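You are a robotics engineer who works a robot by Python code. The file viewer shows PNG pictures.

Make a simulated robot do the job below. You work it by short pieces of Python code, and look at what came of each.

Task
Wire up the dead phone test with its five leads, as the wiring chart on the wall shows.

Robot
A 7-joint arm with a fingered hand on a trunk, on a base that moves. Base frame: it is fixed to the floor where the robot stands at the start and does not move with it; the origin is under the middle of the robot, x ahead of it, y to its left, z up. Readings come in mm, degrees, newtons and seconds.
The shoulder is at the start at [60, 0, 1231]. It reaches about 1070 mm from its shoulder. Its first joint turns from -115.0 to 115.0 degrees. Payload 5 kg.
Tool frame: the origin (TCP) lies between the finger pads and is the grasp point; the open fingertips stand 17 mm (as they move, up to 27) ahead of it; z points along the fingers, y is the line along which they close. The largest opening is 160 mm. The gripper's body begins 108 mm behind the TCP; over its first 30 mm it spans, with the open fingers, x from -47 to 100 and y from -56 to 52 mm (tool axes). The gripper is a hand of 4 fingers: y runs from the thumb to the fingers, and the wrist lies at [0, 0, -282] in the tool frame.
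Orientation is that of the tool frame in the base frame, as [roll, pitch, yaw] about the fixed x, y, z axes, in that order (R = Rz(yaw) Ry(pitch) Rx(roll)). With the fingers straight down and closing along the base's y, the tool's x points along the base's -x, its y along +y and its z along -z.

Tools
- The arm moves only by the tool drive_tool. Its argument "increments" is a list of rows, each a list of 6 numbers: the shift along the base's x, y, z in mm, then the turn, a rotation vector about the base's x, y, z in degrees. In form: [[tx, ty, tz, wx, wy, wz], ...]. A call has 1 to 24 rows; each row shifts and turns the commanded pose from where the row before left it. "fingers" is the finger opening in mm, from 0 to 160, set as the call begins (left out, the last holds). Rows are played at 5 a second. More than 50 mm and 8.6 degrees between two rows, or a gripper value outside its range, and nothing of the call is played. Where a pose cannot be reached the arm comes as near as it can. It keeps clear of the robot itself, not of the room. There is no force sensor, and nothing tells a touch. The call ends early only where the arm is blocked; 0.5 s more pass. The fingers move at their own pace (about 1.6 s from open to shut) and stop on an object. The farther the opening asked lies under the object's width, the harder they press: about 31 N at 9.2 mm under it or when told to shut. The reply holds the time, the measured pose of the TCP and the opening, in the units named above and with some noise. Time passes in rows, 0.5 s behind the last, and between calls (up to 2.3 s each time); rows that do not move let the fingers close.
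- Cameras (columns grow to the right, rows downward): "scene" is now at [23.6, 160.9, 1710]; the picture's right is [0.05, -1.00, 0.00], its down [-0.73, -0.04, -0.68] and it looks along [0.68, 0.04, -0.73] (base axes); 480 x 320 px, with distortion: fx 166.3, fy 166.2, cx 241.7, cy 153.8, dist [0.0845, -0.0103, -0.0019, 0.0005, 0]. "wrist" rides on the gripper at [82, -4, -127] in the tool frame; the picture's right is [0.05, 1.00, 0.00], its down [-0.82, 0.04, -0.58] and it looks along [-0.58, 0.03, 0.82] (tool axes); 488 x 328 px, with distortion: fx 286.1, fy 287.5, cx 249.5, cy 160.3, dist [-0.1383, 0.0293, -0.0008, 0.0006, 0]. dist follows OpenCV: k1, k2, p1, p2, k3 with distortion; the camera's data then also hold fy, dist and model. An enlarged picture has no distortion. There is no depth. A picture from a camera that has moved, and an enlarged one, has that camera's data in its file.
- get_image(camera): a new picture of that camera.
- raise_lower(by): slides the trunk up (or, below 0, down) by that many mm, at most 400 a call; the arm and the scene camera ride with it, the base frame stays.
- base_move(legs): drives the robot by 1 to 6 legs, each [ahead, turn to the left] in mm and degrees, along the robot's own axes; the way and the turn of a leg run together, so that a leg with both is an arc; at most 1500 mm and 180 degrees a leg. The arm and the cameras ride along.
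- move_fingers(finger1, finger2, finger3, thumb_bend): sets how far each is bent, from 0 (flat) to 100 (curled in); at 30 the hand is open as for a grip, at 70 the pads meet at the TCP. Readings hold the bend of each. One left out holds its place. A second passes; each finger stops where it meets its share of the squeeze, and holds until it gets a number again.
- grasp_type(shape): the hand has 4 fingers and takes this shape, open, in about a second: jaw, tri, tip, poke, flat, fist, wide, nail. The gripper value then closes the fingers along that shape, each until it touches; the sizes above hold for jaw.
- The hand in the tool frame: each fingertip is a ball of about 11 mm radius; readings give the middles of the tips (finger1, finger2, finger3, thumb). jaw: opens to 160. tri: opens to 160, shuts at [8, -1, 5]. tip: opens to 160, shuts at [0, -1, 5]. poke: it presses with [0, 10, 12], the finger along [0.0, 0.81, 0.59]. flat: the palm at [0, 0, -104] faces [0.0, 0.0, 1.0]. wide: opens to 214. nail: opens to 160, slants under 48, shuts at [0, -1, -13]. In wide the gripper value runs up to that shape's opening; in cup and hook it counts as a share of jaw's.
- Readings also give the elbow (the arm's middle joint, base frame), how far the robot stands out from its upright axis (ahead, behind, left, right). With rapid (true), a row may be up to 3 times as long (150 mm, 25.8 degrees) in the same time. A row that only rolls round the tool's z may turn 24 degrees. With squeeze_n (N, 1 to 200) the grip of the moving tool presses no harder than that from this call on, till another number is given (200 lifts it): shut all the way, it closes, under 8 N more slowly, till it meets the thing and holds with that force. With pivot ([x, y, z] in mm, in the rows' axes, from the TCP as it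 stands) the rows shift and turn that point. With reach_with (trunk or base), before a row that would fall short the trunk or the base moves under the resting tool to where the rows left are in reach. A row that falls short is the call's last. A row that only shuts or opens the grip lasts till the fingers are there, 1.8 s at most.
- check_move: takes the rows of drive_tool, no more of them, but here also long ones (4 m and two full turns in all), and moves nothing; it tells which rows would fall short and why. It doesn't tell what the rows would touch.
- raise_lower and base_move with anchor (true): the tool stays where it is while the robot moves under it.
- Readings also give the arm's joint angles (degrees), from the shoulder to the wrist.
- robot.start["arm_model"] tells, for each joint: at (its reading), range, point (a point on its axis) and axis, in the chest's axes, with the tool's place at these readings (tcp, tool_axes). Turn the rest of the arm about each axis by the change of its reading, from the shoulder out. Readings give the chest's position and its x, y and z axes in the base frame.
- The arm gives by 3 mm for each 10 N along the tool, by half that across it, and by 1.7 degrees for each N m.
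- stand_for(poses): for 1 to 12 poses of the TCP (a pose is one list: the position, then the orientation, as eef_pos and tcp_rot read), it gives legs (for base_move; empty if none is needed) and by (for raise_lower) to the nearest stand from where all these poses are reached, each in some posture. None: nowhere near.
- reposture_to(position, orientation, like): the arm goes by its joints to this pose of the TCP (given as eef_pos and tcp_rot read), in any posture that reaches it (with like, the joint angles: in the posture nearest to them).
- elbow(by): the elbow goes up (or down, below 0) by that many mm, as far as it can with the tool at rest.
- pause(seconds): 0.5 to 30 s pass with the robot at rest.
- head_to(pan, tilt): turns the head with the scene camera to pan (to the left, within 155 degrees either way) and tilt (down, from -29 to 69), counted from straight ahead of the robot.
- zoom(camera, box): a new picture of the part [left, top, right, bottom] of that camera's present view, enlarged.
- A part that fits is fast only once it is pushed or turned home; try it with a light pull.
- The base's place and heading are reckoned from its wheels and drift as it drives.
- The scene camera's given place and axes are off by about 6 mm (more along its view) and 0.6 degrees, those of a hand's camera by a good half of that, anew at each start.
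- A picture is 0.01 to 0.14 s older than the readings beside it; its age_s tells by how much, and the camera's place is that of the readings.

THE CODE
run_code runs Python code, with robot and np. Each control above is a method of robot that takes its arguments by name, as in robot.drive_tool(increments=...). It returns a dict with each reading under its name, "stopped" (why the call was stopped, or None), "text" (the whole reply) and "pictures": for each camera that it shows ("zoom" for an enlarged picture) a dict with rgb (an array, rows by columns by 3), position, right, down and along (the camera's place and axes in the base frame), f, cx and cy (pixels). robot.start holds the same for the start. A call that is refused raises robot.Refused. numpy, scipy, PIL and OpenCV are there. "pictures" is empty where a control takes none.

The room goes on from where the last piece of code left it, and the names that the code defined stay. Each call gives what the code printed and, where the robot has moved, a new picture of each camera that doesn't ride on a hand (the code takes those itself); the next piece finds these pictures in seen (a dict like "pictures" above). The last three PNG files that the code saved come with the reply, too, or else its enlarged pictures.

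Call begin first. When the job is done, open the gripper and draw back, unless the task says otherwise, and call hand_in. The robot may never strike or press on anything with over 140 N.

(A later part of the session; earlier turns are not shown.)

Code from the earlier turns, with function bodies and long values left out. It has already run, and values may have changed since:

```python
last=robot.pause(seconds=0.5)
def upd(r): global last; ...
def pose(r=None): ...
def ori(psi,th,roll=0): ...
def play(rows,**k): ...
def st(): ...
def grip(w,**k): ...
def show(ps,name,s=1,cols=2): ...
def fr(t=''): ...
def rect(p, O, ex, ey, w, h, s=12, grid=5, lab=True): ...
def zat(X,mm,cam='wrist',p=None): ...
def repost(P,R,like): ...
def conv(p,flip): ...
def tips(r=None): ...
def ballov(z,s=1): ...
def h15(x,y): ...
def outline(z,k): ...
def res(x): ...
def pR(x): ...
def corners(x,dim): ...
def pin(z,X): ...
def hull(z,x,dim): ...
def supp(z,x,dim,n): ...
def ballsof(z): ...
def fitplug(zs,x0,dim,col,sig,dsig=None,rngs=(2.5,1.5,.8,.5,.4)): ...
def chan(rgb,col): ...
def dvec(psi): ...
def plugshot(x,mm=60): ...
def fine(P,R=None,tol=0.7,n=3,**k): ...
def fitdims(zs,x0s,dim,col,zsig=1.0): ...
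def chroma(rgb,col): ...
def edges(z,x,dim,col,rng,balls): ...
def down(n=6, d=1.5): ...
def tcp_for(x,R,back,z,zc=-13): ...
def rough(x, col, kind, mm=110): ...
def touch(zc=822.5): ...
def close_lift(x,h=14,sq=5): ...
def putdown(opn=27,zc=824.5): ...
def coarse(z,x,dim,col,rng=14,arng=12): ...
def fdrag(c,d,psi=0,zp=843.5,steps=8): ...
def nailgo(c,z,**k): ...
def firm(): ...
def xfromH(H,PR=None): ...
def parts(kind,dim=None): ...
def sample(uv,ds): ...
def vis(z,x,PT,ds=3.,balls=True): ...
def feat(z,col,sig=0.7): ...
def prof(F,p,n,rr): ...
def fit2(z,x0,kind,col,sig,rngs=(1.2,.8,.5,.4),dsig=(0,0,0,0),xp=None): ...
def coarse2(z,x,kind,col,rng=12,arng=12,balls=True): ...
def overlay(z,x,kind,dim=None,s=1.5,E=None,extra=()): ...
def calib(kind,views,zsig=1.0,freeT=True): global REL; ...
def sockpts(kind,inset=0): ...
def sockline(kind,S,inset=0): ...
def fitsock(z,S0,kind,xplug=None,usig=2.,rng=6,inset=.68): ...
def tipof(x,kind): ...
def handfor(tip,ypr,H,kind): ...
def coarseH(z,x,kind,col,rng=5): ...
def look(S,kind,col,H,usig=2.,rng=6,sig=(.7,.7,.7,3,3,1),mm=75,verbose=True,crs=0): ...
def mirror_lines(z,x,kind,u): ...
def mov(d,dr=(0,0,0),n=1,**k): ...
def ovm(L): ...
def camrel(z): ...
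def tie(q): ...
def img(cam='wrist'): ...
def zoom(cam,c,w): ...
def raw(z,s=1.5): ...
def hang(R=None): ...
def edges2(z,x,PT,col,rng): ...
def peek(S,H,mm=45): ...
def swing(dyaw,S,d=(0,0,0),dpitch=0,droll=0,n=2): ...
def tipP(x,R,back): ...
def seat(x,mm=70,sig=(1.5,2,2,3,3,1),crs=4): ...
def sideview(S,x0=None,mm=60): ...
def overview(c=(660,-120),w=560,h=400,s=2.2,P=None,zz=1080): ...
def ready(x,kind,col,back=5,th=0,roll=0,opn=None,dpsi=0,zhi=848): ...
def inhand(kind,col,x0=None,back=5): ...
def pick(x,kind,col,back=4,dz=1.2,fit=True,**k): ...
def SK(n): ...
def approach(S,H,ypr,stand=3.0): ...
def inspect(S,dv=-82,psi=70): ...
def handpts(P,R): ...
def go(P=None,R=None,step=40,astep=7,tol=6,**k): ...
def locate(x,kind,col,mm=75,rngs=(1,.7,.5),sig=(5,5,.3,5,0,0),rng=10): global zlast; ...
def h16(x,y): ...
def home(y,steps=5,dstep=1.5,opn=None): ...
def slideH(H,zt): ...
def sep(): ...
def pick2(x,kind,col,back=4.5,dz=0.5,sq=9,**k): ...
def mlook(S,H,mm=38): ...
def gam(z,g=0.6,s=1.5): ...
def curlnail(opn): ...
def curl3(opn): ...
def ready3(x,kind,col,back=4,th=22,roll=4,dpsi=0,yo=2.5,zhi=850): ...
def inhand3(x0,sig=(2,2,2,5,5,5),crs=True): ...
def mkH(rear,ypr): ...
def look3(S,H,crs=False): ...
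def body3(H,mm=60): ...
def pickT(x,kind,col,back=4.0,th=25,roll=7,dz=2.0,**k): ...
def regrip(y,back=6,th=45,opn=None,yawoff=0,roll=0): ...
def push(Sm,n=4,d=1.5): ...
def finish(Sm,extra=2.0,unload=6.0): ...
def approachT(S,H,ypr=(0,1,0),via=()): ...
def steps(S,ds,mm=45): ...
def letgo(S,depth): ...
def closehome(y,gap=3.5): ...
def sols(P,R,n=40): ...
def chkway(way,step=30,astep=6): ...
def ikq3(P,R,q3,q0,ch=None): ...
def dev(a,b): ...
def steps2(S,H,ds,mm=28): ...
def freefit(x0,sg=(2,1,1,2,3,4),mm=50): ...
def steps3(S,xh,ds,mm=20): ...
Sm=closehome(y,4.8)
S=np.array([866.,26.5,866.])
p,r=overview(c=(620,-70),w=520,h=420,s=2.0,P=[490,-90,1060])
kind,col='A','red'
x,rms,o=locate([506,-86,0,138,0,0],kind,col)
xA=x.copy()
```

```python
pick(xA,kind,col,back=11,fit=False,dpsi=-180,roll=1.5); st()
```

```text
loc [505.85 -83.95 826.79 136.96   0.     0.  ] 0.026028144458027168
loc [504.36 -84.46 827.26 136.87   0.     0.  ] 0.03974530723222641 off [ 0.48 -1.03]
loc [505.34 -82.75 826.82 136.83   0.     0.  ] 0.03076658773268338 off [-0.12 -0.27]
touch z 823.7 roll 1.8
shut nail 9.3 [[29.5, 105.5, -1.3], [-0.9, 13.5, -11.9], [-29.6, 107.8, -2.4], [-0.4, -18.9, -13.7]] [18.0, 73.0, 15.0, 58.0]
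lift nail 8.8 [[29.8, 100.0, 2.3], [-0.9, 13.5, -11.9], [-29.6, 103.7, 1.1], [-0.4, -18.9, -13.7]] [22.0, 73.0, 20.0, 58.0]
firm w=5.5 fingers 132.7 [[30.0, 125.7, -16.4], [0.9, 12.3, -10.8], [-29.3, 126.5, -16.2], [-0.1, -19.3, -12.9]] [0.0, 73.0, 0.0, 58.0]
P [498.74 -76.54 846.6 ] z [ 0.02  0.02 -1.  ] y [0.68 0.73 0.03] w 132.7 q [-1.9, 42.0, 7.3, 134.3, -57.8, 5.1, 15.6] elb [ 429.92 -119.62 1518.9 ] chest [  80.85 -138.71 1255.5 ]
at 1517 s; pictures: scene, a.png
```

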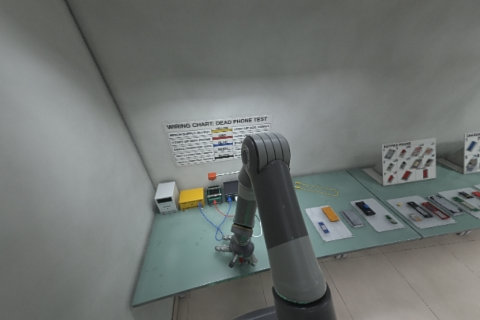

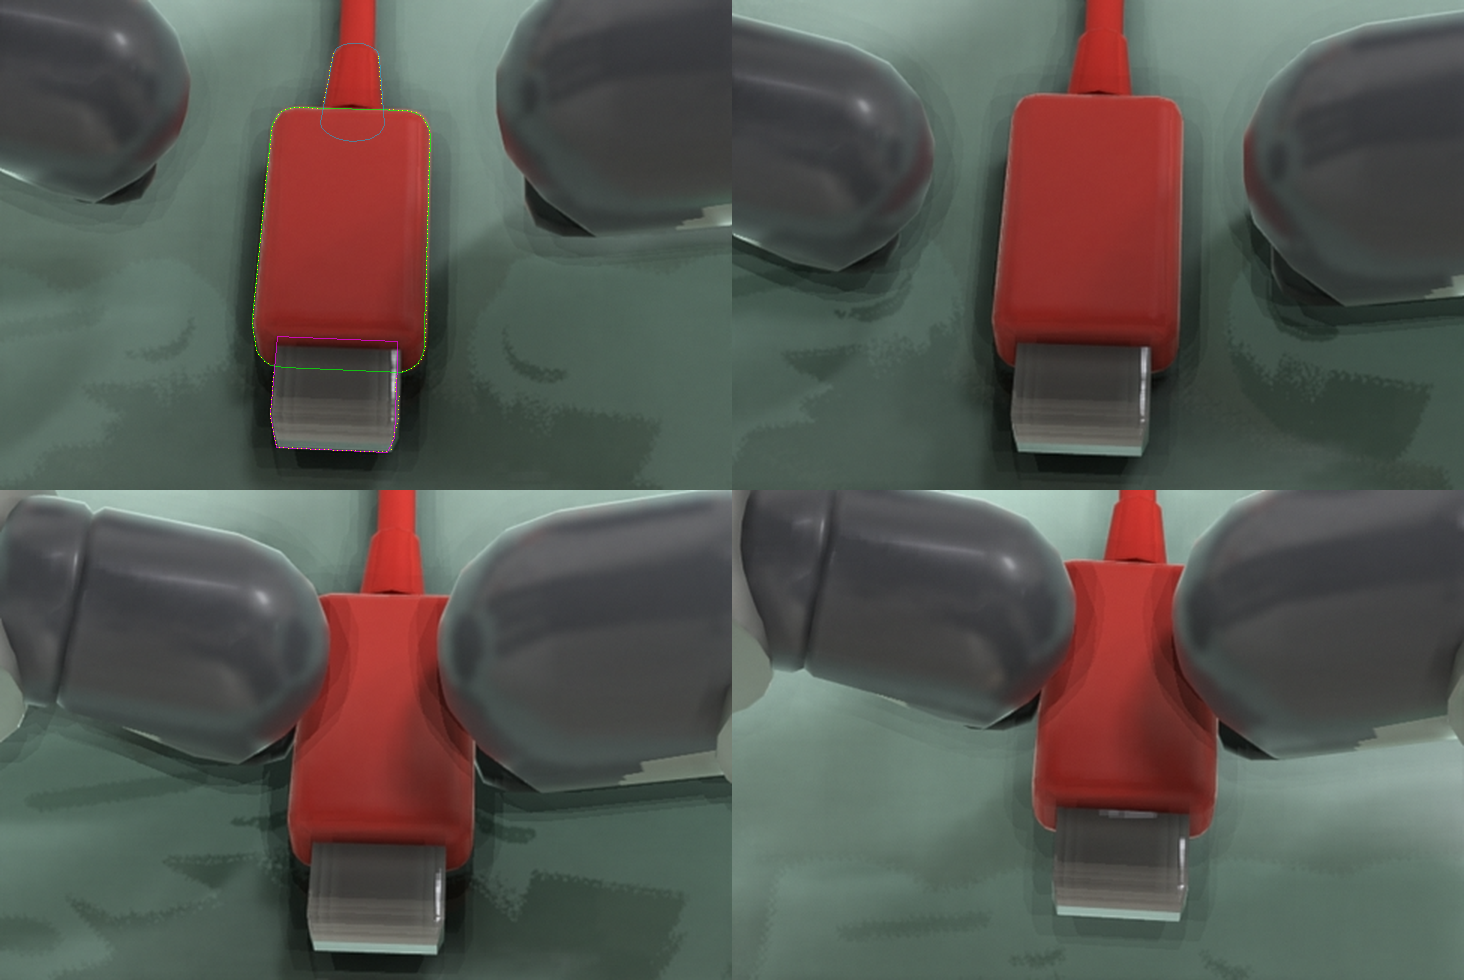

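```python
way=[([505,-60,885],ori(-50,0,1.5)),([520,60,885],ori(-80,0,1.5)),([560,160,885],ori(-115,0,1.5)),([660,185,880],ori(-155,0,1.5)),([735,185,865],ori(-172,0,1.5))]
way=[(np.array(p,float),r) for p,r in way]; print(chkway(way,40,12))
ims=[]
for P,R in way[:3]:
    go(P,R,step=14,astep=4); st(); ims.append(gam(zat(pose()[0],70),.8,1.0))
ims.append(raw(img(),1)); show(ims,'a.png')
```

```text
(15, None)
P [500.88 -58.39 884.4 ] z [ 0.02  0.02 -1.  ] y [0.77 0.64 0.03] w 132.7 q [5.1, 37.1, 17.8, 134.8, -54.6, 14.6, 15.9] elb [ 405.02 -146.96 1540.7 ] chest [  80.79 -138.59 1255.4 ]
P [522.09  60.81 885.9 ] z [ 0.02  0.   -1.  ] y [0.98 0.18 0.02] w 132.7 q [-13.7, 39.9, 15.6, 124.6, -39.5, 21.3, 42.8] elb [ 412.68  -61.82 1531.4 ] chest [  80.94 -138.74 1255.4 ]
P [560.76 161.24 883.8 ] z [ 0.02 -0.01 -1.  ] y [ 0.9  -0.43  0.03] w 132.7 q [-27.9, 45.4, 10.2, 108.7, -27.1, 31.3, 69.5] elb [ 403.75    8.59 1498.3 ] chest [  82.59 -138.87 1254.5 ]
at 1523 s; pictures: scene, a.png
```

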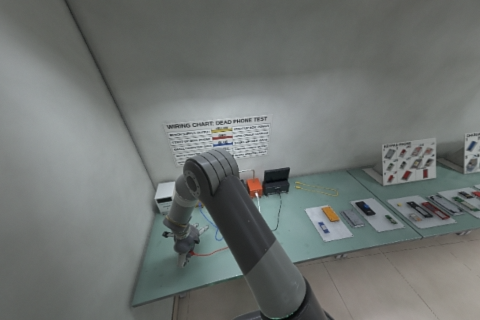

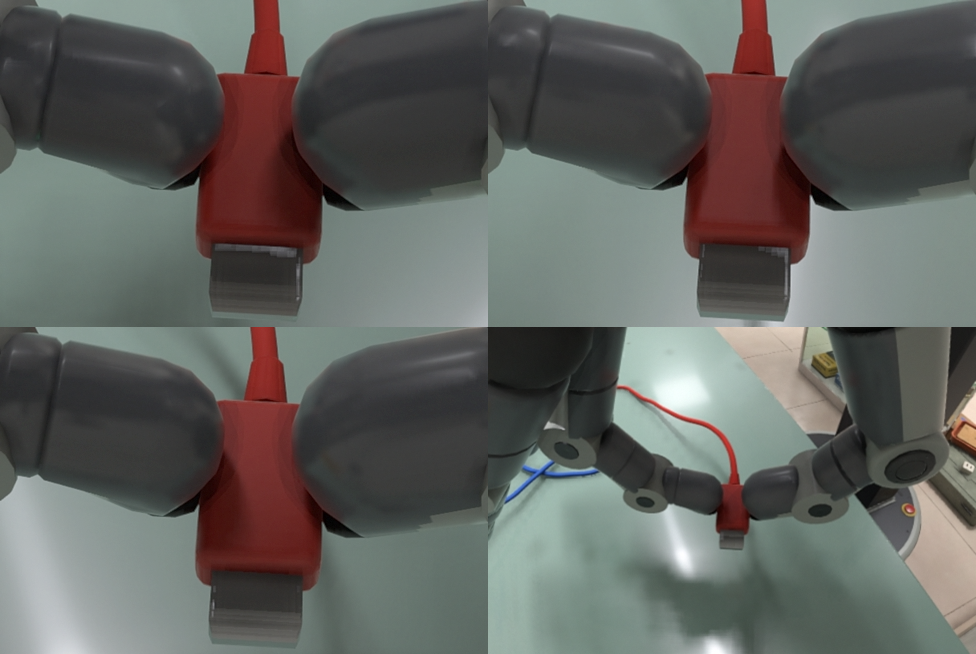

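```python
go([660,200,880],ori(-155,0,1.5),step=14,astep=4); go([745,195,850],ori(-178,0,2),step=14,astep=4); st(); a=raw(img())
go([745,195,832],ori(-178,0,2),step=8); touch(824.0); grip(27.5,squeeze_n=200); play([[0,0,8,0,0,0]]*3); b=raw(img())
go([735,190,900],ori(-175,0,0)); c=img()
show([a,b,raw(c)],'a.png')
```

```text
P [746.46 196.74 851.4 ] z [ 0.   -0.03 -1.  ] y [ 0.03 -1.    0.03] w 132.7 q [-31.0, 67.9, -2.5, 63.7, -14.4, 57.5, 102.4] elb [ 464.47   53.95 1365.8 ] chest [  83.6  -138.05 1256.1 ]
touch z 825.3 roll 1.8
at 1533 s; pictures: scene, a.png
```

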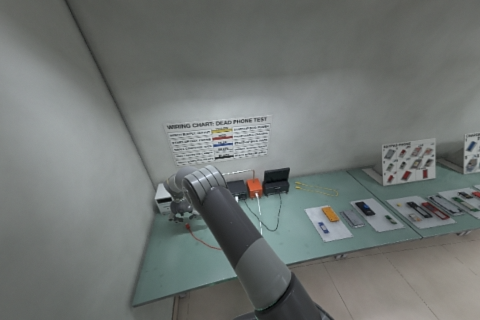

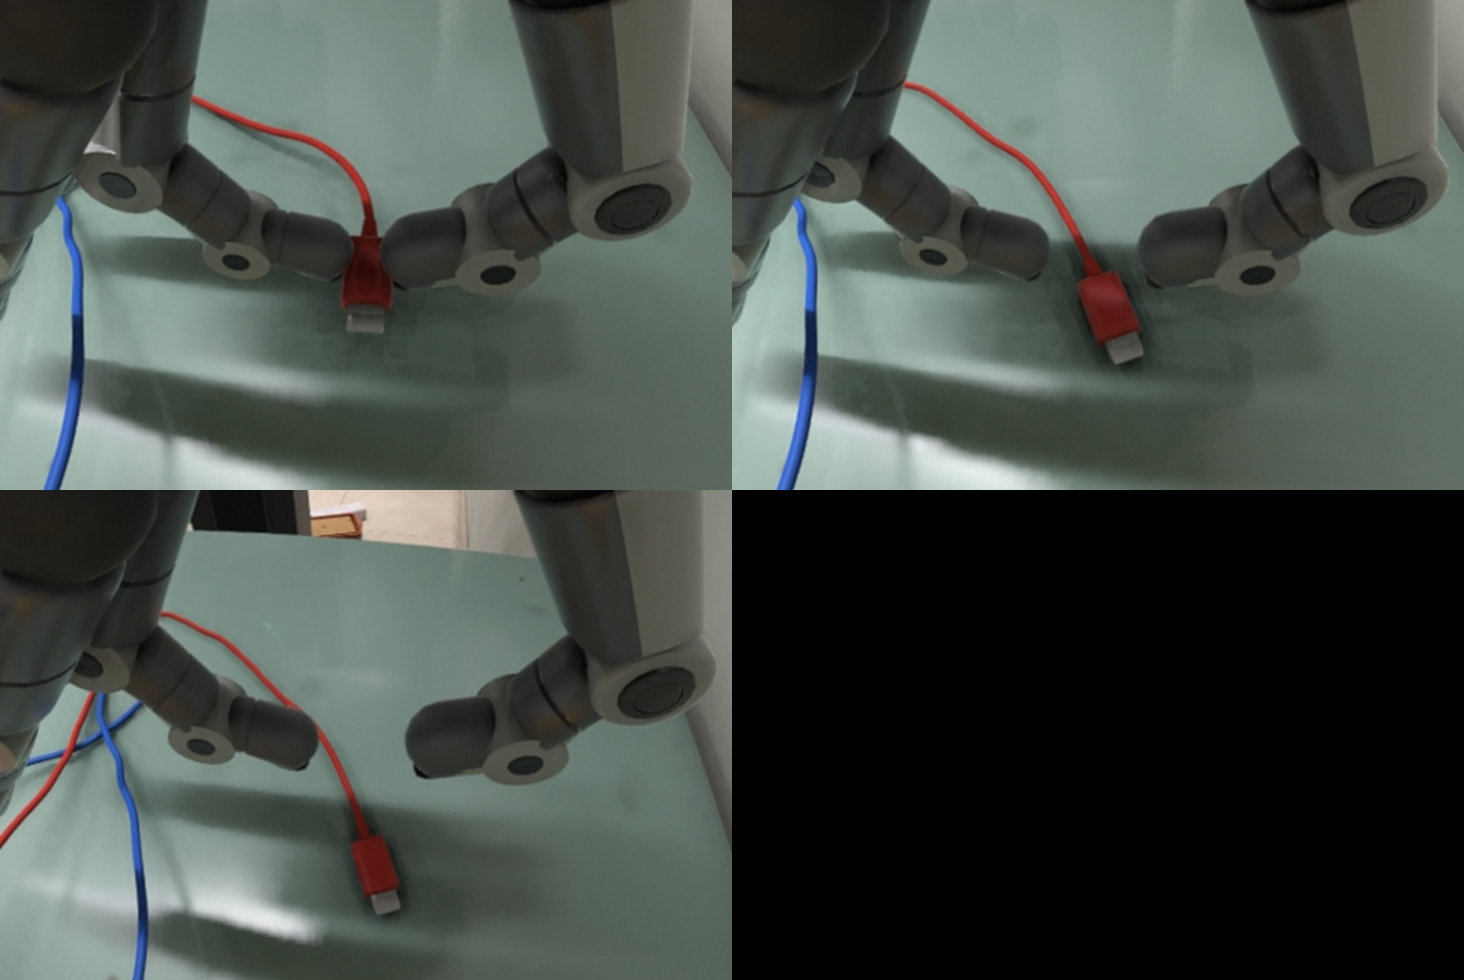

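```python
xA,rms,o=locate([737,195,0,18,0,0],kind,col); print(xA,rms)
go([640,130,980],ori(-160,0)); go([640,130,980],ori(-80,0)); go([640,130,980],ori(0,10))
upd(robot.raise_lower(by=-120,anchor=True)); st()
P=np.array([680,170,930.]); R=ori(5,25,3)
q,e=ikq3(P,R,40,[0,45,40,105,-70,35,-30]); print(q,e)
repost(P,R,q); st()
grip(100); go([740,190,900],ori(0,25,0)); p=img()
show([rect(p,[867,235,880],[0,-1,0],[0,0,1],300,140,4.8,10)],'a.png'); show([raw(p)],'b.png')
```

```text
[735.38 193.68 826.07  24.29   0.     0.  ] 0.040239789967303576
P [638.04 129.63 980.  ] z [ 0.18 -0.   -0.98] y [ 0.  1. -0.] w 25.6 q [0.3, 28.6, 39.2, 105.3, -47.3, 55.6, -49.2] elb [ 356.33 -116.53 1458.7 ] chest [  82.68 -138.27 1134.1 ]
[ -1.75  34.79  40.   110.5  -75.6   38.52 -17.88] 8.824451116408012e-20
P [680.07 170.13 930.5 ] z [ 0.41  0.09 -0.91] y [-0.08  0.99  0.06] w 25.6 q [-3.6, 34.2, 37.6, 110.2, -73.1, 37.2, -18.8] elb [ 383.49 -101.12 1438.5 ] chest [  82.65 -138.36 1134.4 ]
at 1546 s; pictures: scene, a.png, b.png
```

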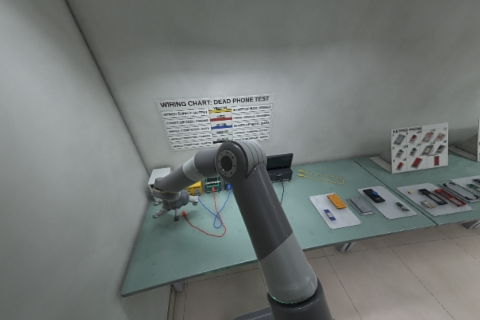

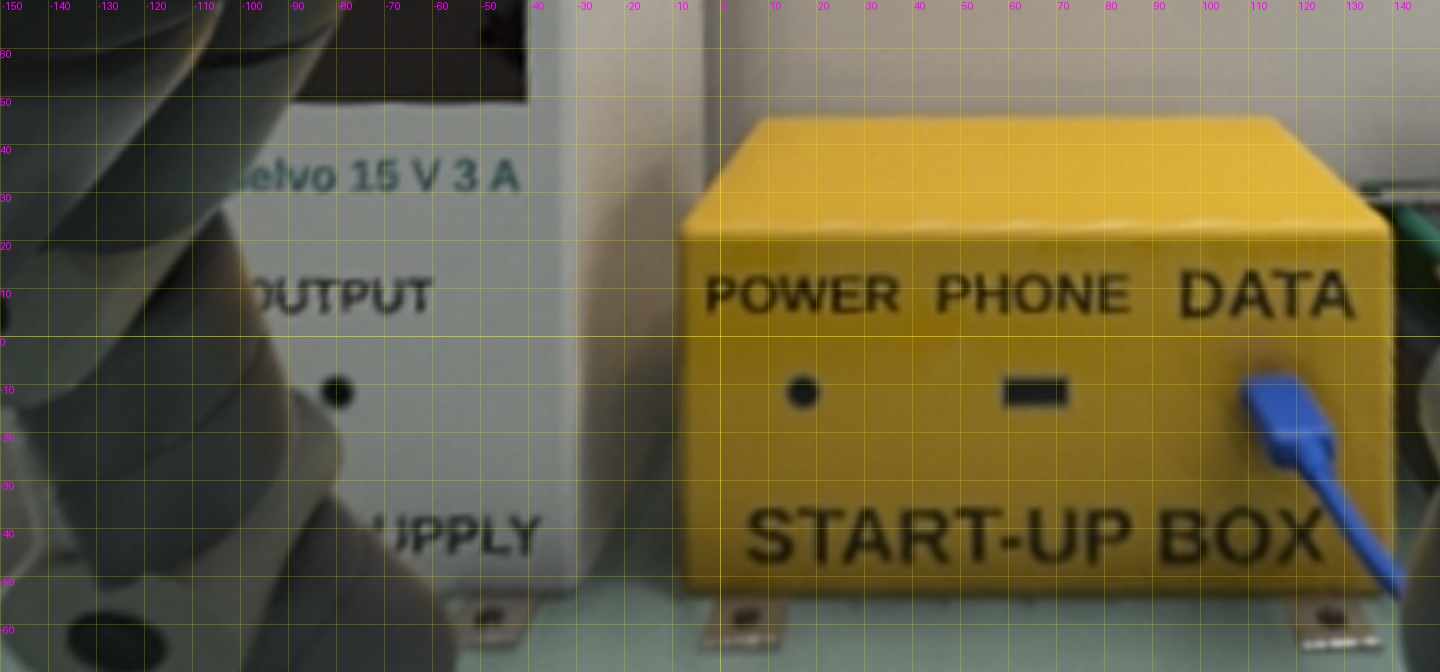

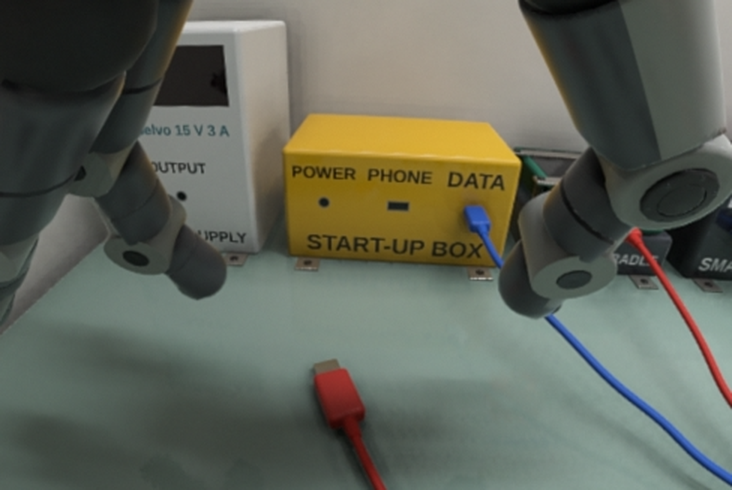

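```python
grip(27.5,squeeze_n=200)
H=pickT(xA,kind,col,back=3.8,th=24,roll=6.5,dz=2.0); st()
```

```text
loc [733.11 191.04 826.41  23.77   0.     0.  ] 0.029970995885716924
loc [732.62 191.34 824.87  23.59   0.     0.  ] 0.029745352655294658 off [0.16 0.3 ]
touch z 825.1 roll 6.41
shut nail 9.3 [[29.9, 110.6, -3.8], [-0.3, 14.7, -12.5], [-30.0, 100.7, 1.3], [0.4, -18.2, -14.1]] [13.0, 73.0, 22.0, 58.0]
lift nail 8.9 [[29.9, 107.6, -1.6], [-0.3, 14.7, -12.5], [-30.0, 101.3, 2.5], [0.4, -18.2, -14.1]] [16.0, 73.0, 22.0, 58.0]
in hand rear [ 6.88 -1.49 -3.2 ] tip [-27.54  -2.47  11.14] ypr [ -1.63 -22.61  -6.08] world [733.93 191.42 838.29  22.15   0.96   0.9 ] rms 0.008 sep 32.9 dz -1.6
full nail 7.2 [[30.7, 99.2, 2.0], [-0.3, 14.7, -12.5], [-29.9, 98.7, 2.3], [-0.1, -18.2, -12.2]] [24.0, 73.0, 24.0, 58.0]
full nail 7.3 [[30.2, 95.3, 4.6], [-0.3, 14.7, -12.5], [-29.9, 93.5, 4.8], [-0.1, -18.2, -12.2]] [27.0, 73.0, 27.0, 58.0]
flat fingers 132.6 [[29.7, 126.6, -17.0], [-0.3, 14.7, -12.5], [-30.1, 124.1, -14.3], [-0.1, -18.2, -12.2]] [1.0, 73.0, 2.0, 58.0]
t 1559.4 rear [ 7.08 -2.09 -3.37] tip [-27.33  -2.26  11.03] ypr [ -0.28 -22.71  -2.27] world [22.9   0.91  4.17] rms 0.023 [14.7, -12.5] [-18.2, -12.2]
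P [740.39 197.18 852.1 ] z [ 0.33  0.25 -0.91] y [-0.39  0.91  0.11] w 132.6 q [2.6, 51.6, 41.1, 98.3, -72.2, 30.2, -43.9] elb [ 463.76 -127.82 1348.9 ] chest [  82.94 -138.14 1133.3 ]
at 1559 s; pictures: scene, a.png
```

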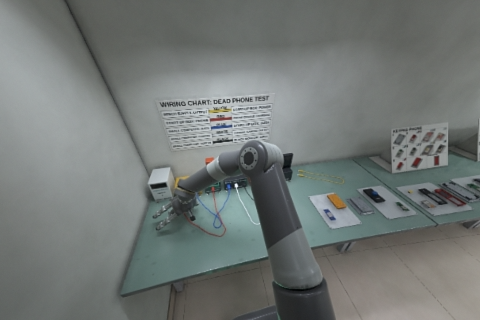

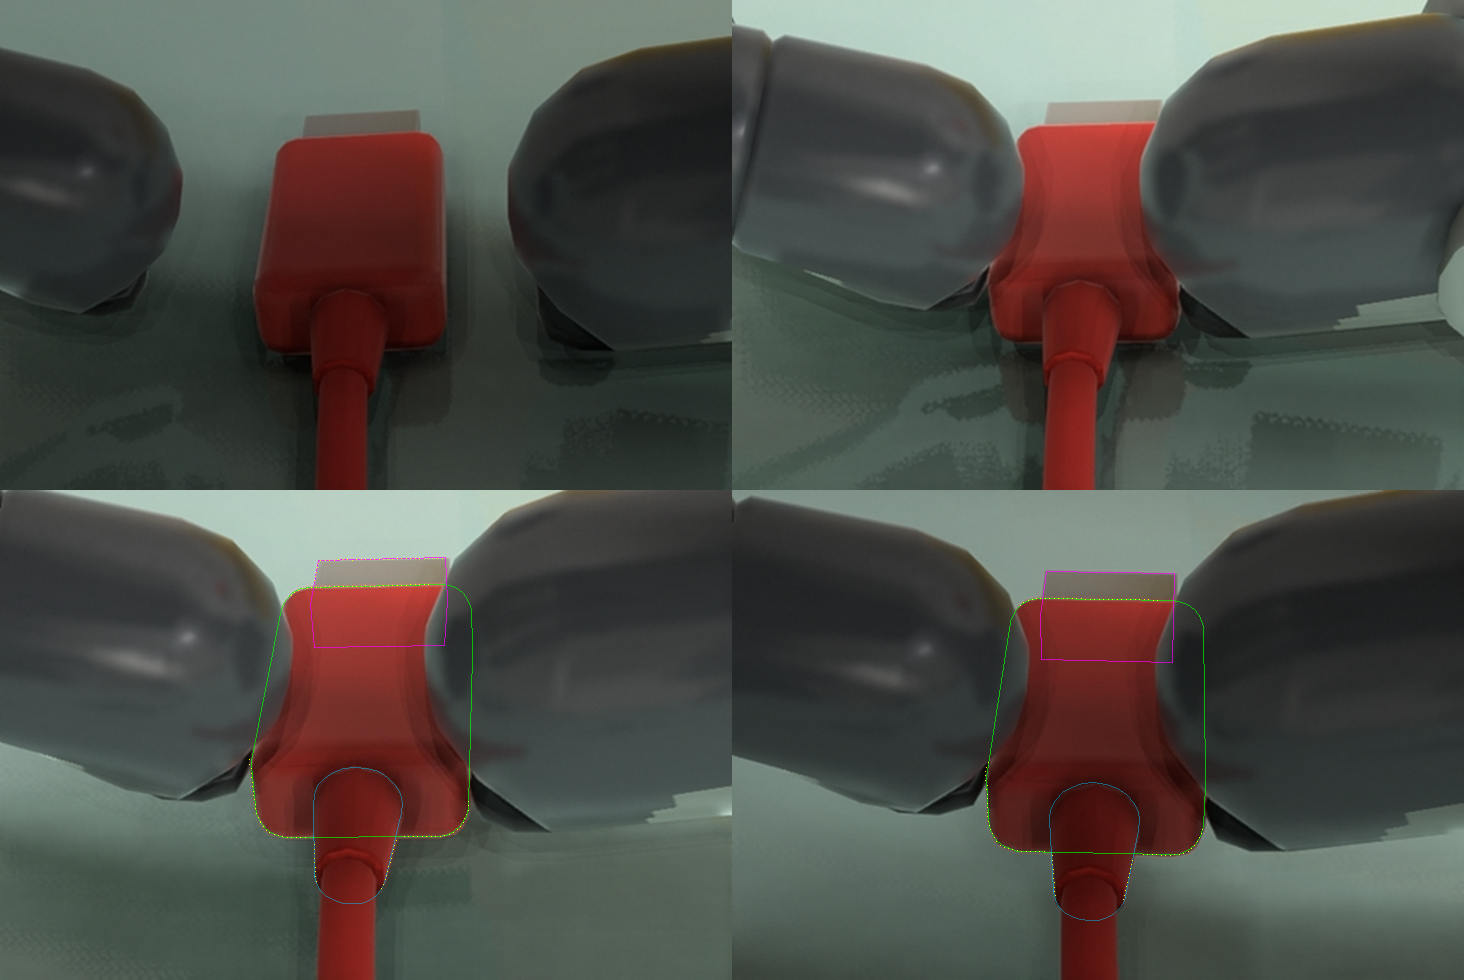

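```python
S=np.array([867.,169.2,868.])
P,R=handfor(S+[4.4,0,0],(3.5,1,0),H,kind); print(hang(R),(P+np.array(last['fingertips'])@R.T))
S,H=approachT(S,H,ypr=(3.5,1.0,0),via=[([795,190,868],(16,1,2))]); st(); print(tips())
```

```text
[ 2.85 23.7   2.35] [[799.54 293.38 875.56]
 [836.17 183.45 879.3 ]
 [855.47 293.78 897.04]
 [838.29 150.65 877.7 ]]
t 1562.1 rear [ 7.11 -2.09 -3.34] tip [-27.4   -2.27  10.79] ypr [ -0.29 -22.26  -1.64] world [3.48 1.54 0.76] rms 0.023 [14.7, -12.5] [-18.2, -12.2]
t 1563.1 rear [ 7.22 -2.05 -3.23] tip [-27.4   -2.12  10.66] ypr [ -0.12 -21.86  -1.29] world [3.61 1.15 0.05] rms 0.033 [14.7, -12.5] [-18.2, -12.2]
TCP [826.39 169.94 868.4 ] hand [ 3.2 23.   1.4] sock [864.66 171.   868.94] 111 tip-sock (fixed H) [-8.8  -1.28  0.31] ypr [3.61 1.15 0.05] f3 [840.39 294.63 896.11]
P [826.39 169.94 868.4 ] z [ 0.39  0.05 -0.92] y [-0.07  1.    0.02] w 132.6 q [-4.9, 55.8, 35.4, 80.6, -72.0, 46.6, -39.9] elb [ 480.34  -87.49 1326.4 ] chest [  82.21 -138.43 1135.7 ]
[[784.21 293.92 875.29]
 [820.85 184.04 880.35]
 [840.39 294.63 896.11]
 [822.93 151.22 879.26]]
at 1563 s; pictures: scene, a.png
```

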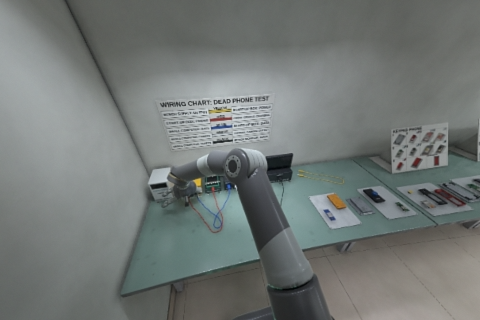

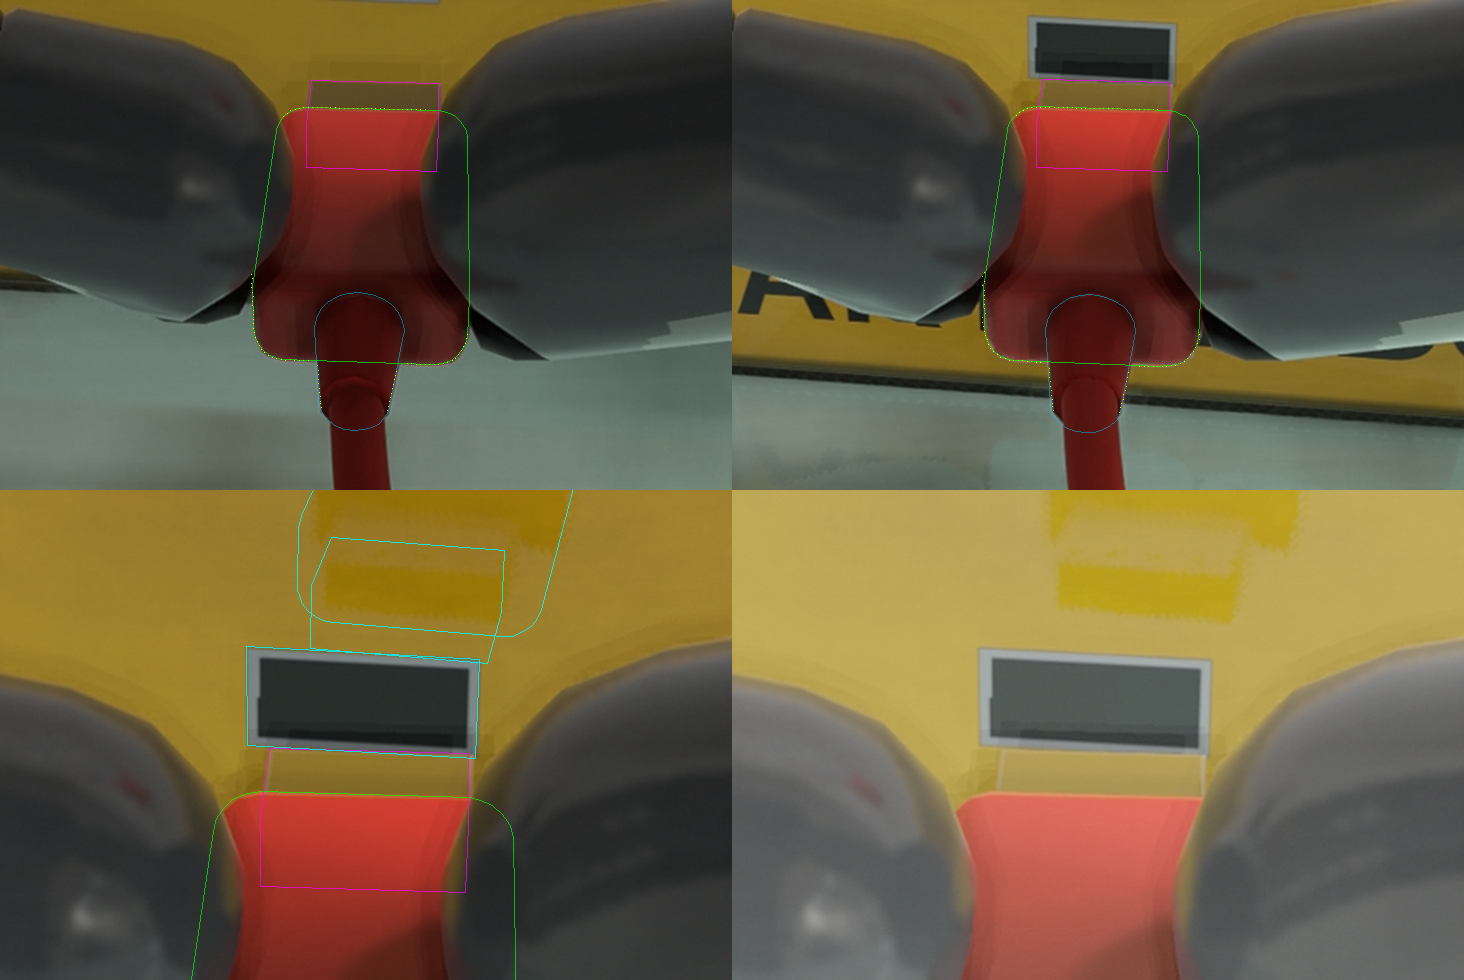

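```python
S=np.array([866.2,171.2,868.2]); mov([7.2,1.5,-0.9],n=2); S2,z2,oo=mlook(S,H,30); show([oo[0],gam(z2,.7)],'a.png')
```

```text
TCP [832.49 170.86 867.  ] hand [ 3.1 23.1  1.6] sock [865.19 170.54 866.71] 68 tip-sock (fixed H) [-3.23  0.08  1.18] ypr [3.58 1.25 0.23] f3 [846.49 295.45 895.14]
at 1564 s; pictures: scene, a.png
```

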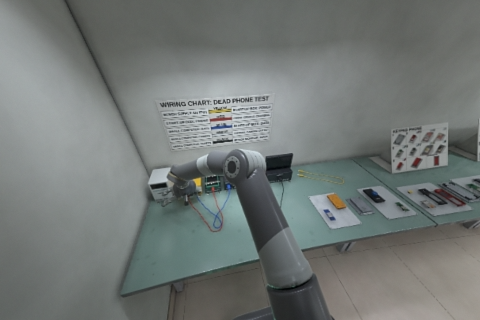

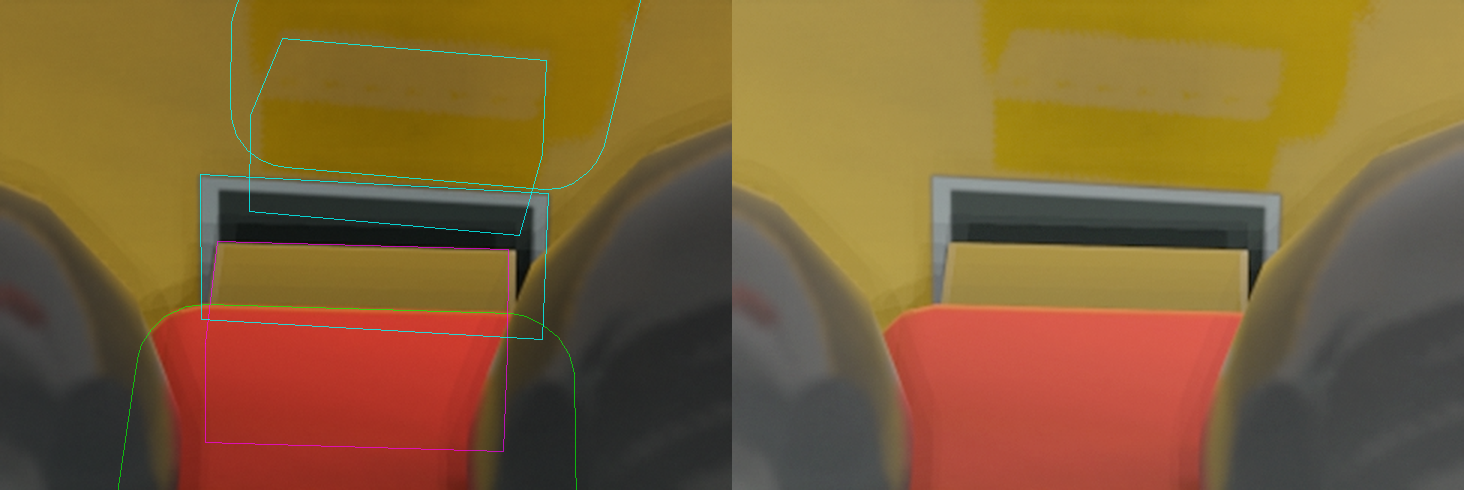

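```python
mov([2.5,0.3,-1.4],n=1); S2,z2,oo=mlook(S2,H,30); show([oo[0],gam(z2,.7)],'a.png')
```

```text
TCP [834.36 171.4  865.7 ] hand [ 3.2 23.   1.4] sock [864.65 171.27 867.44] 79 tip-sock (fixed H) [-0.83 -0.09 -0.89] ypr [3.61 1.15 0.05] f3 [848.36 296.09 893.41]
at 1564 s; pictures: scene, a.png
```

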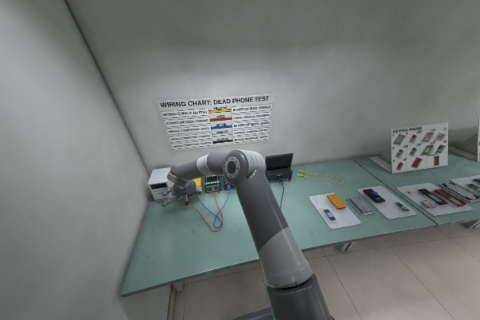

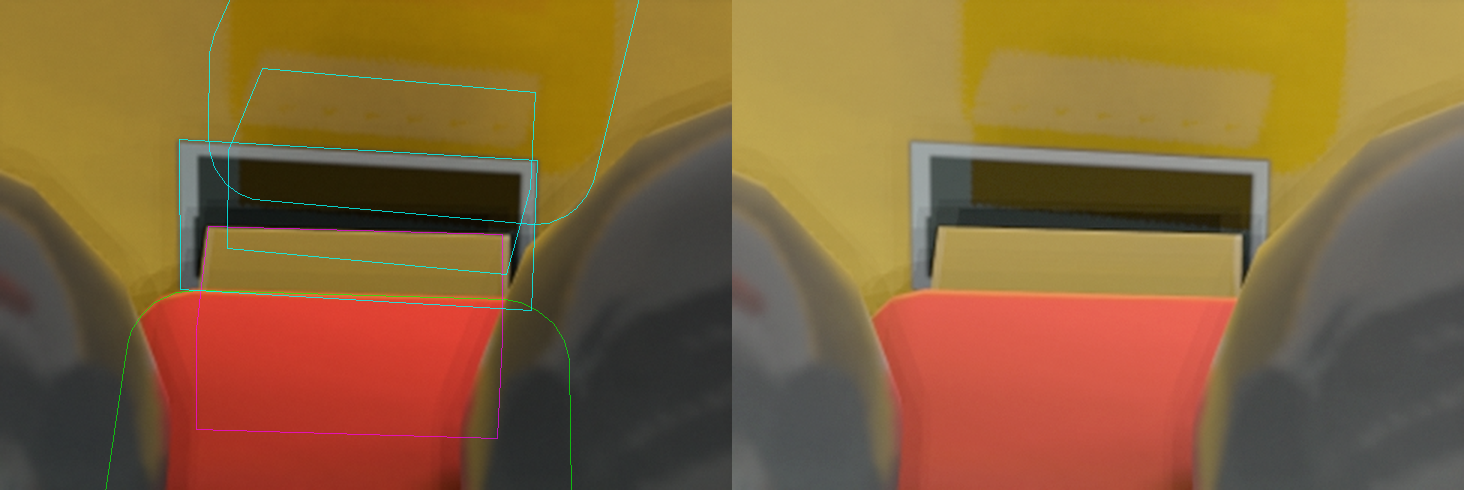

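```python
S=np.array([865.9,171.3,866.8]); xh,z=freefit(xfromH(H))
xh=steps3(S,xh,[[2.0,0.4,0.2],[1.6,0,0],[1.5,0,0]],mm=26)
```

```text
TCP [834.36 171.4  865.7 ] [ 3.2 23.   1.4] plug [826.21 168.76 866.13   3.72   0.86   0.34] tip [863.42 171.18 866.69] 0.028 f3 [848.36 296.09 893.41] sep 32.9 dz 0.3
TCP [839.48 171.91 864.7 ] [ 3.2 23.   1.4] plug [830.6  169.21 865.78   3.76   0.4   -0.44] tip [867.82 171.65 866.04] 0.031 f3 [853.48 296.6  892.41] sep 32.9 dz 0.3
TCP [839.26 171.56 864.5 ] [ 3.2 23.   1.4] plug [830.77 168.93 865.22   3.77   0.51   0.19] tip [867.99 171.38 865.55] 0.022 f3 [853.26 296.25 892.21] sep 32.9 dz 0.3
TCP [839.83 172.64 865.3 ] [ 3.2 23.   1.4] plug [831.69 170.02 865.76   3.81   0.05   0.37] tip [868.91 172.5  865.79] 0.025 f3 [853.83 297.32 893.01] sep 32.9 dz 0.3
at 1566 s; pictures: scene, a.png
```

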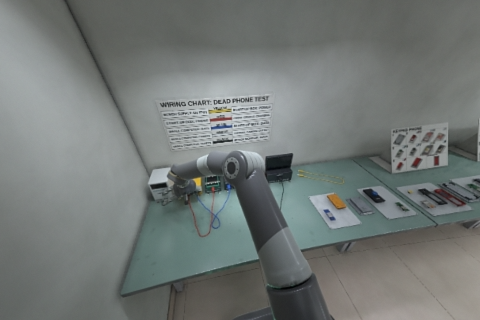

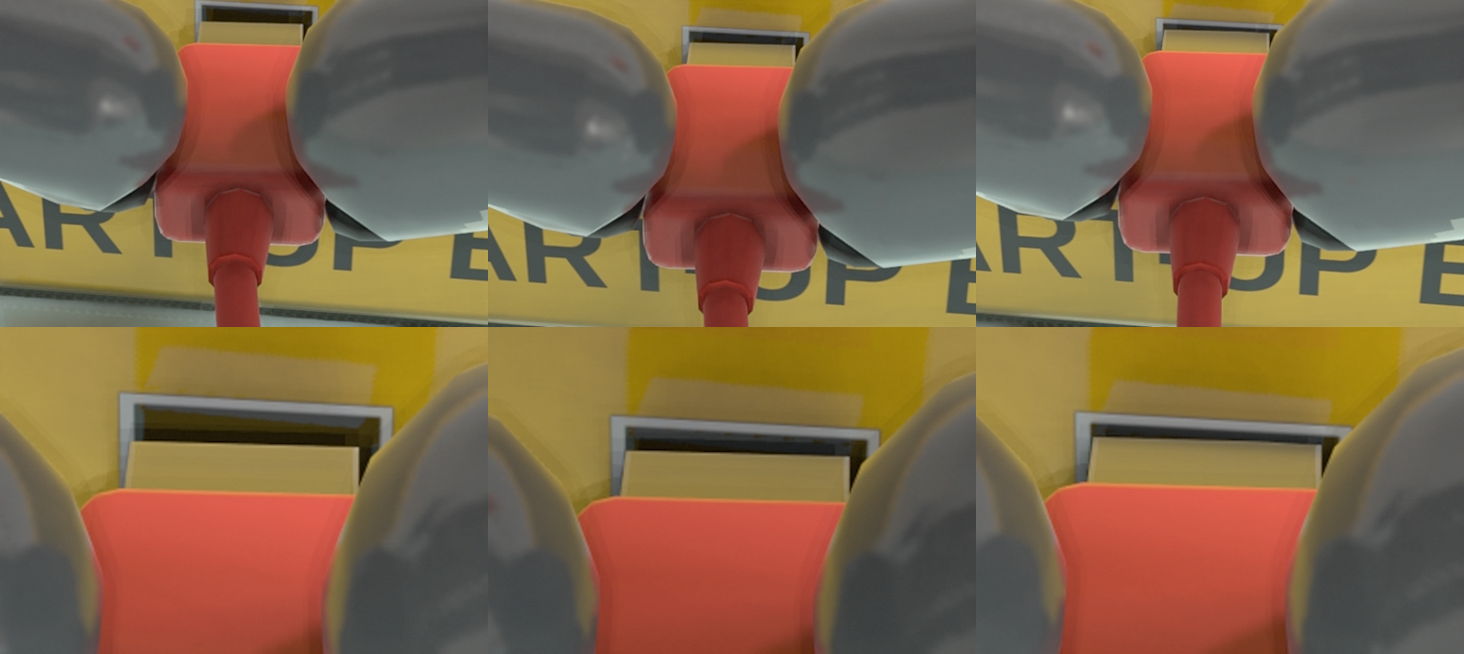

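```python
xh=steps3(S,xh,[[1.4,-0.2,-0.1],[1.4,0,0],[1.4,0,0]],mm=26)
```

```text
TCP [840.87 172.29 866.  ] [ 3.1 22.9  1.6] plug [832.64 169.71 866.49   3.83   0.59   0.53] tip [869.85 172.21 866.87] 0.026 f3 [854.97 296.89 894.07] sep 32.9 dz 0.3
TCP [841.54 172.07 865.7 ] [ 3.2 23.1  1.6] plug [832.87 169.43 866.5    3.56   0.76   0.05] tip [870.09 171.75 866.99] 0.025 f3 [855.32 296.68 893.84] sep 32.9 dz 0.3
TCP [842.64 171.91 866.  ] [ 3.2 23.1  1.6] plug [833.97 169.3  866.2    3.94   0.88   0.6 ] tip [871.17 171.86 866.77] 0.021 f3 [856.43 296.53 894.14] sep 32.9 dz 0.3
at 1567 s; pictures: scene, a.png
```

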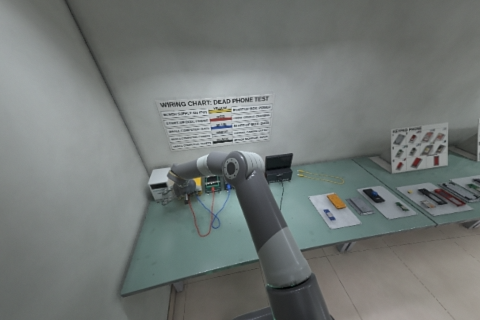

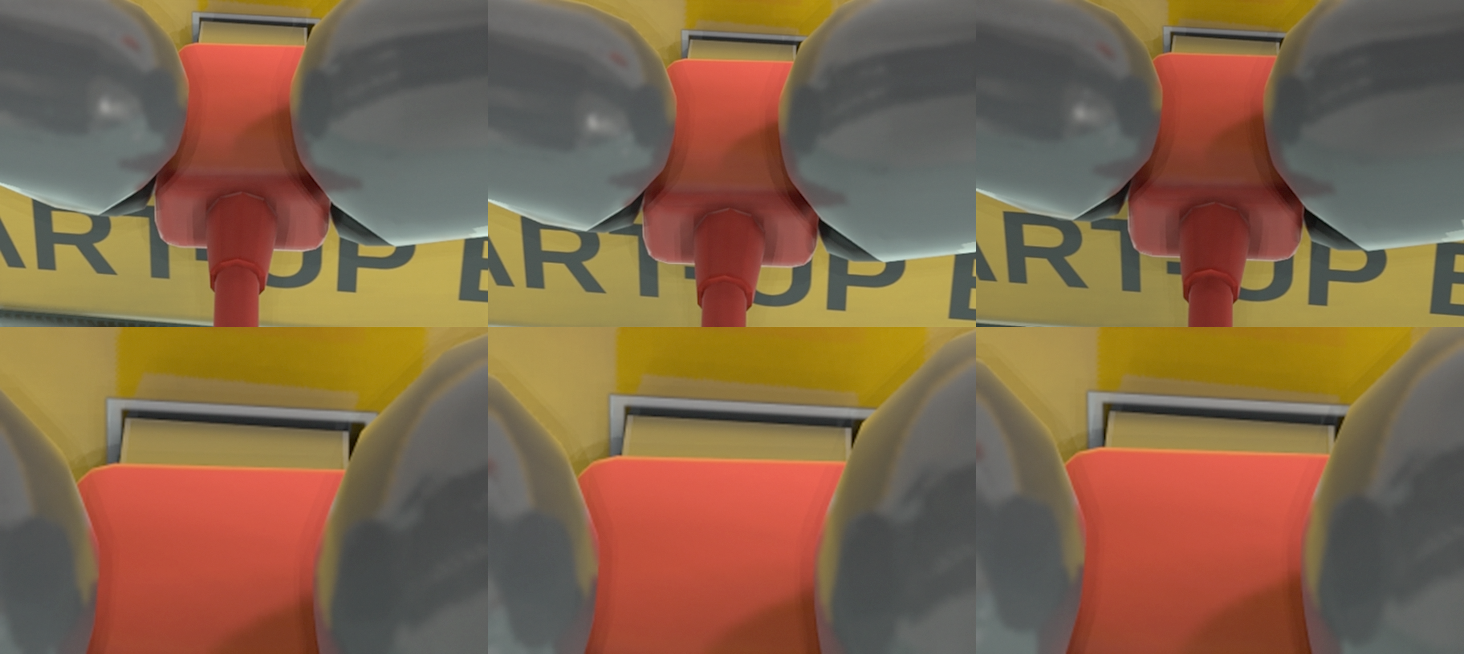

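```python
xh=steps3(S,xh,[[1.4,-0.2,0],[1.4,0,0]],mm=26); fr()
```

```text
TCP [845.68 172.8  867.3 ] [ 3.1 23.2  1.6] plug [832.78 169.85 866.77   3.72   1.49   1.11] tip [869.99 172.27 867.73] 0.025 f3 [859.63 297.39 895.48] sep 32.9 dz 0.3
TCP [847.01 170.77 865.9 ] [ 3.2 23.1  1.5] plug [837.76 169.61 863.97   3.18  -0.49  23.43] tip [875.   171.69 863.66] 0.120 f3 [860.87 295.43 893.85] sep 31.1 dz -1.7
 fingers 132.1 [[29.7, 126.6, -17.0], [0.0, 13.4, -11.4], [-30.1, 124.1, -14.3], [-0.1, -17.7, -13.1]] [1.0, 73.0, 2.0, 58.0]
at 1569 s; pictures: scene, a.png
```

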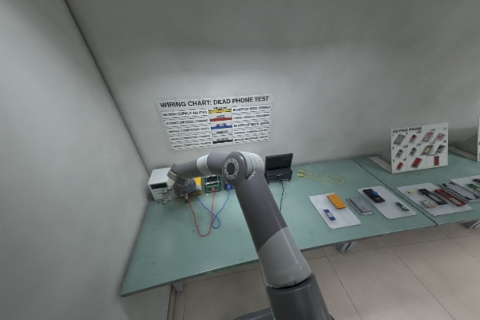

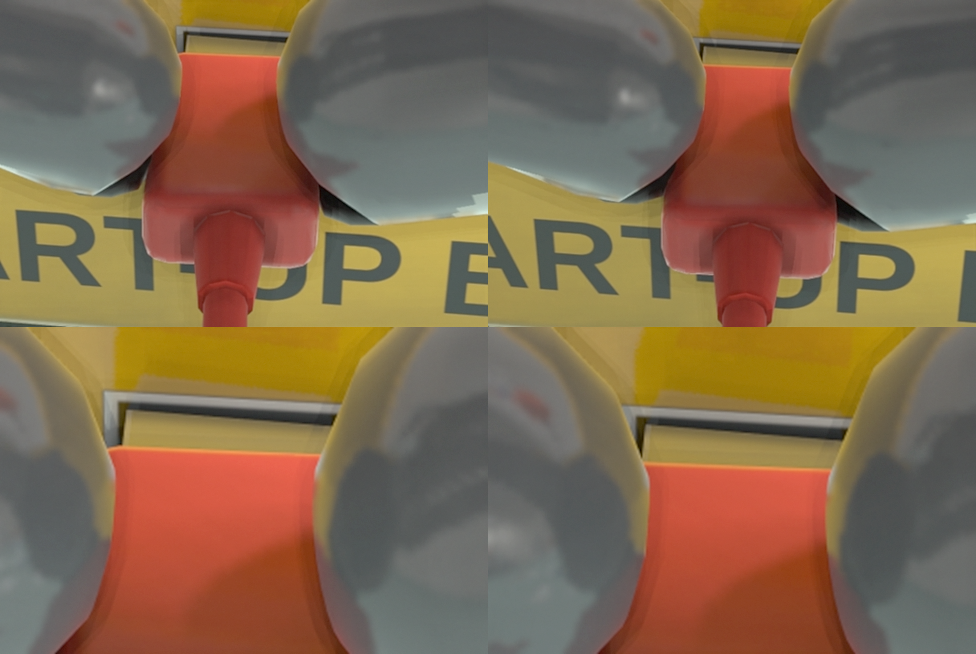

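```python
S=np.array([867.,171.6,866.8]); y=letgo(S,3.2); show([raw(img())],'a.png')
```

```text
plug [834.79 167.64 864.68   4.14   2.91   0.8 ] rms 0.020 balls mid in plug frame [-10.49   2.19  35.64]
at 1573 s; pictures: scene, b.png, a.png
```

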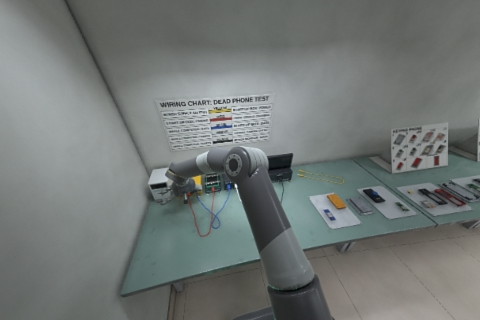

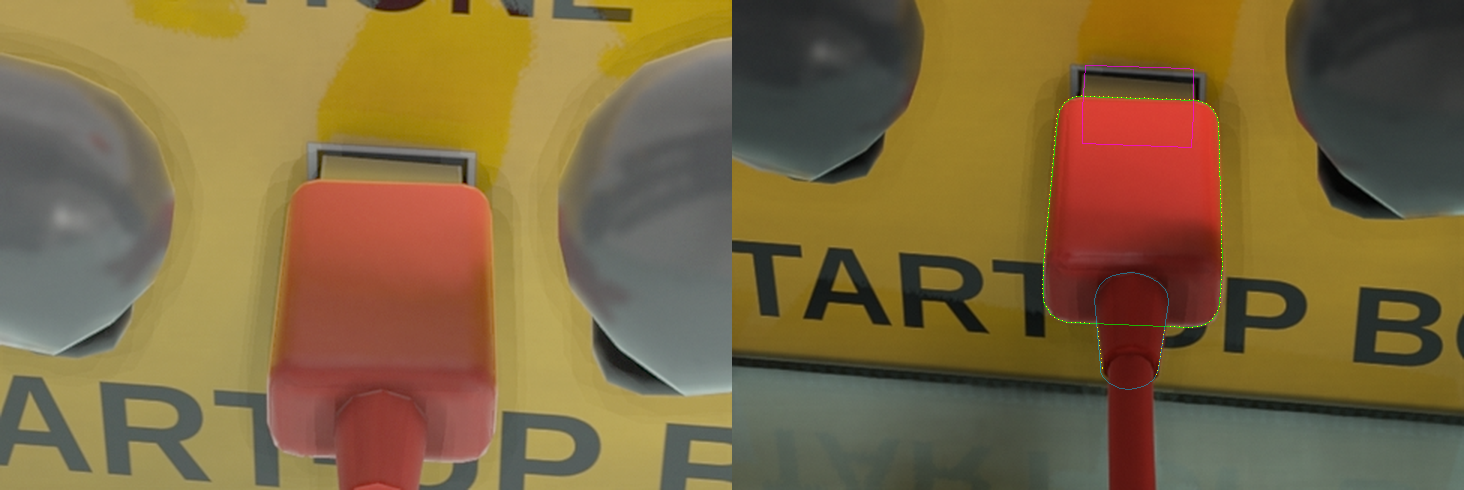

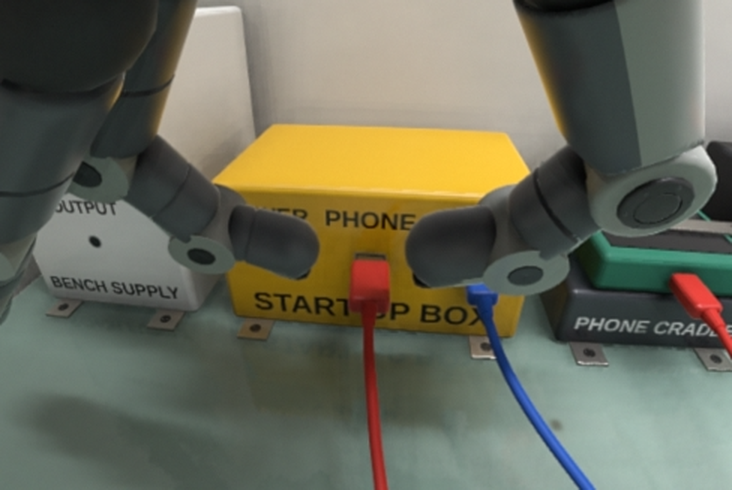

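```python
y=regrip(y,back=6,opn=25); st(); print(tips())
```

```text
plug [833.99 168.19 863.32   4.23   2.88   0.19] rms 0.017 balls mid in plug frame [-12.1   -2.46  21.75]
plug [835.79 167.76 864.19   4.2    2.67   0.28] rms 0.015 balls mid in plug frame [-0.16 -0.9   7.86]
plug [834.91 167.78 863.97   4.16   2.34   0.49] rms 0.010 balls mid in plug frame [ 7.18 -0.5   0.27]
plug [833.51 168.44 863.97   4.47   2.34   0.59] rms 0.012 balls mid in plug frame [ 6.01 -1.1   0.13]
P [835.69 169.06 867.7 ] z [ 0.7   0.06 -0.71] y [-0.07  1.    0.01] w 25.0 q [-16.6, 49.7, 18.5, 96.3, -118.8, 33.5, 22.1] elb [ 443.12  -35.27 1356.  ] chest [  82.15 -138.3  1135.  ]
[[795.22 290.86 856.94]
 [838.29 191.24 863.73]
 [836.6  294.08 899.72]
 [840.85 144.39 864.93]]
at 1583 s; pictures: scene, a.png
```

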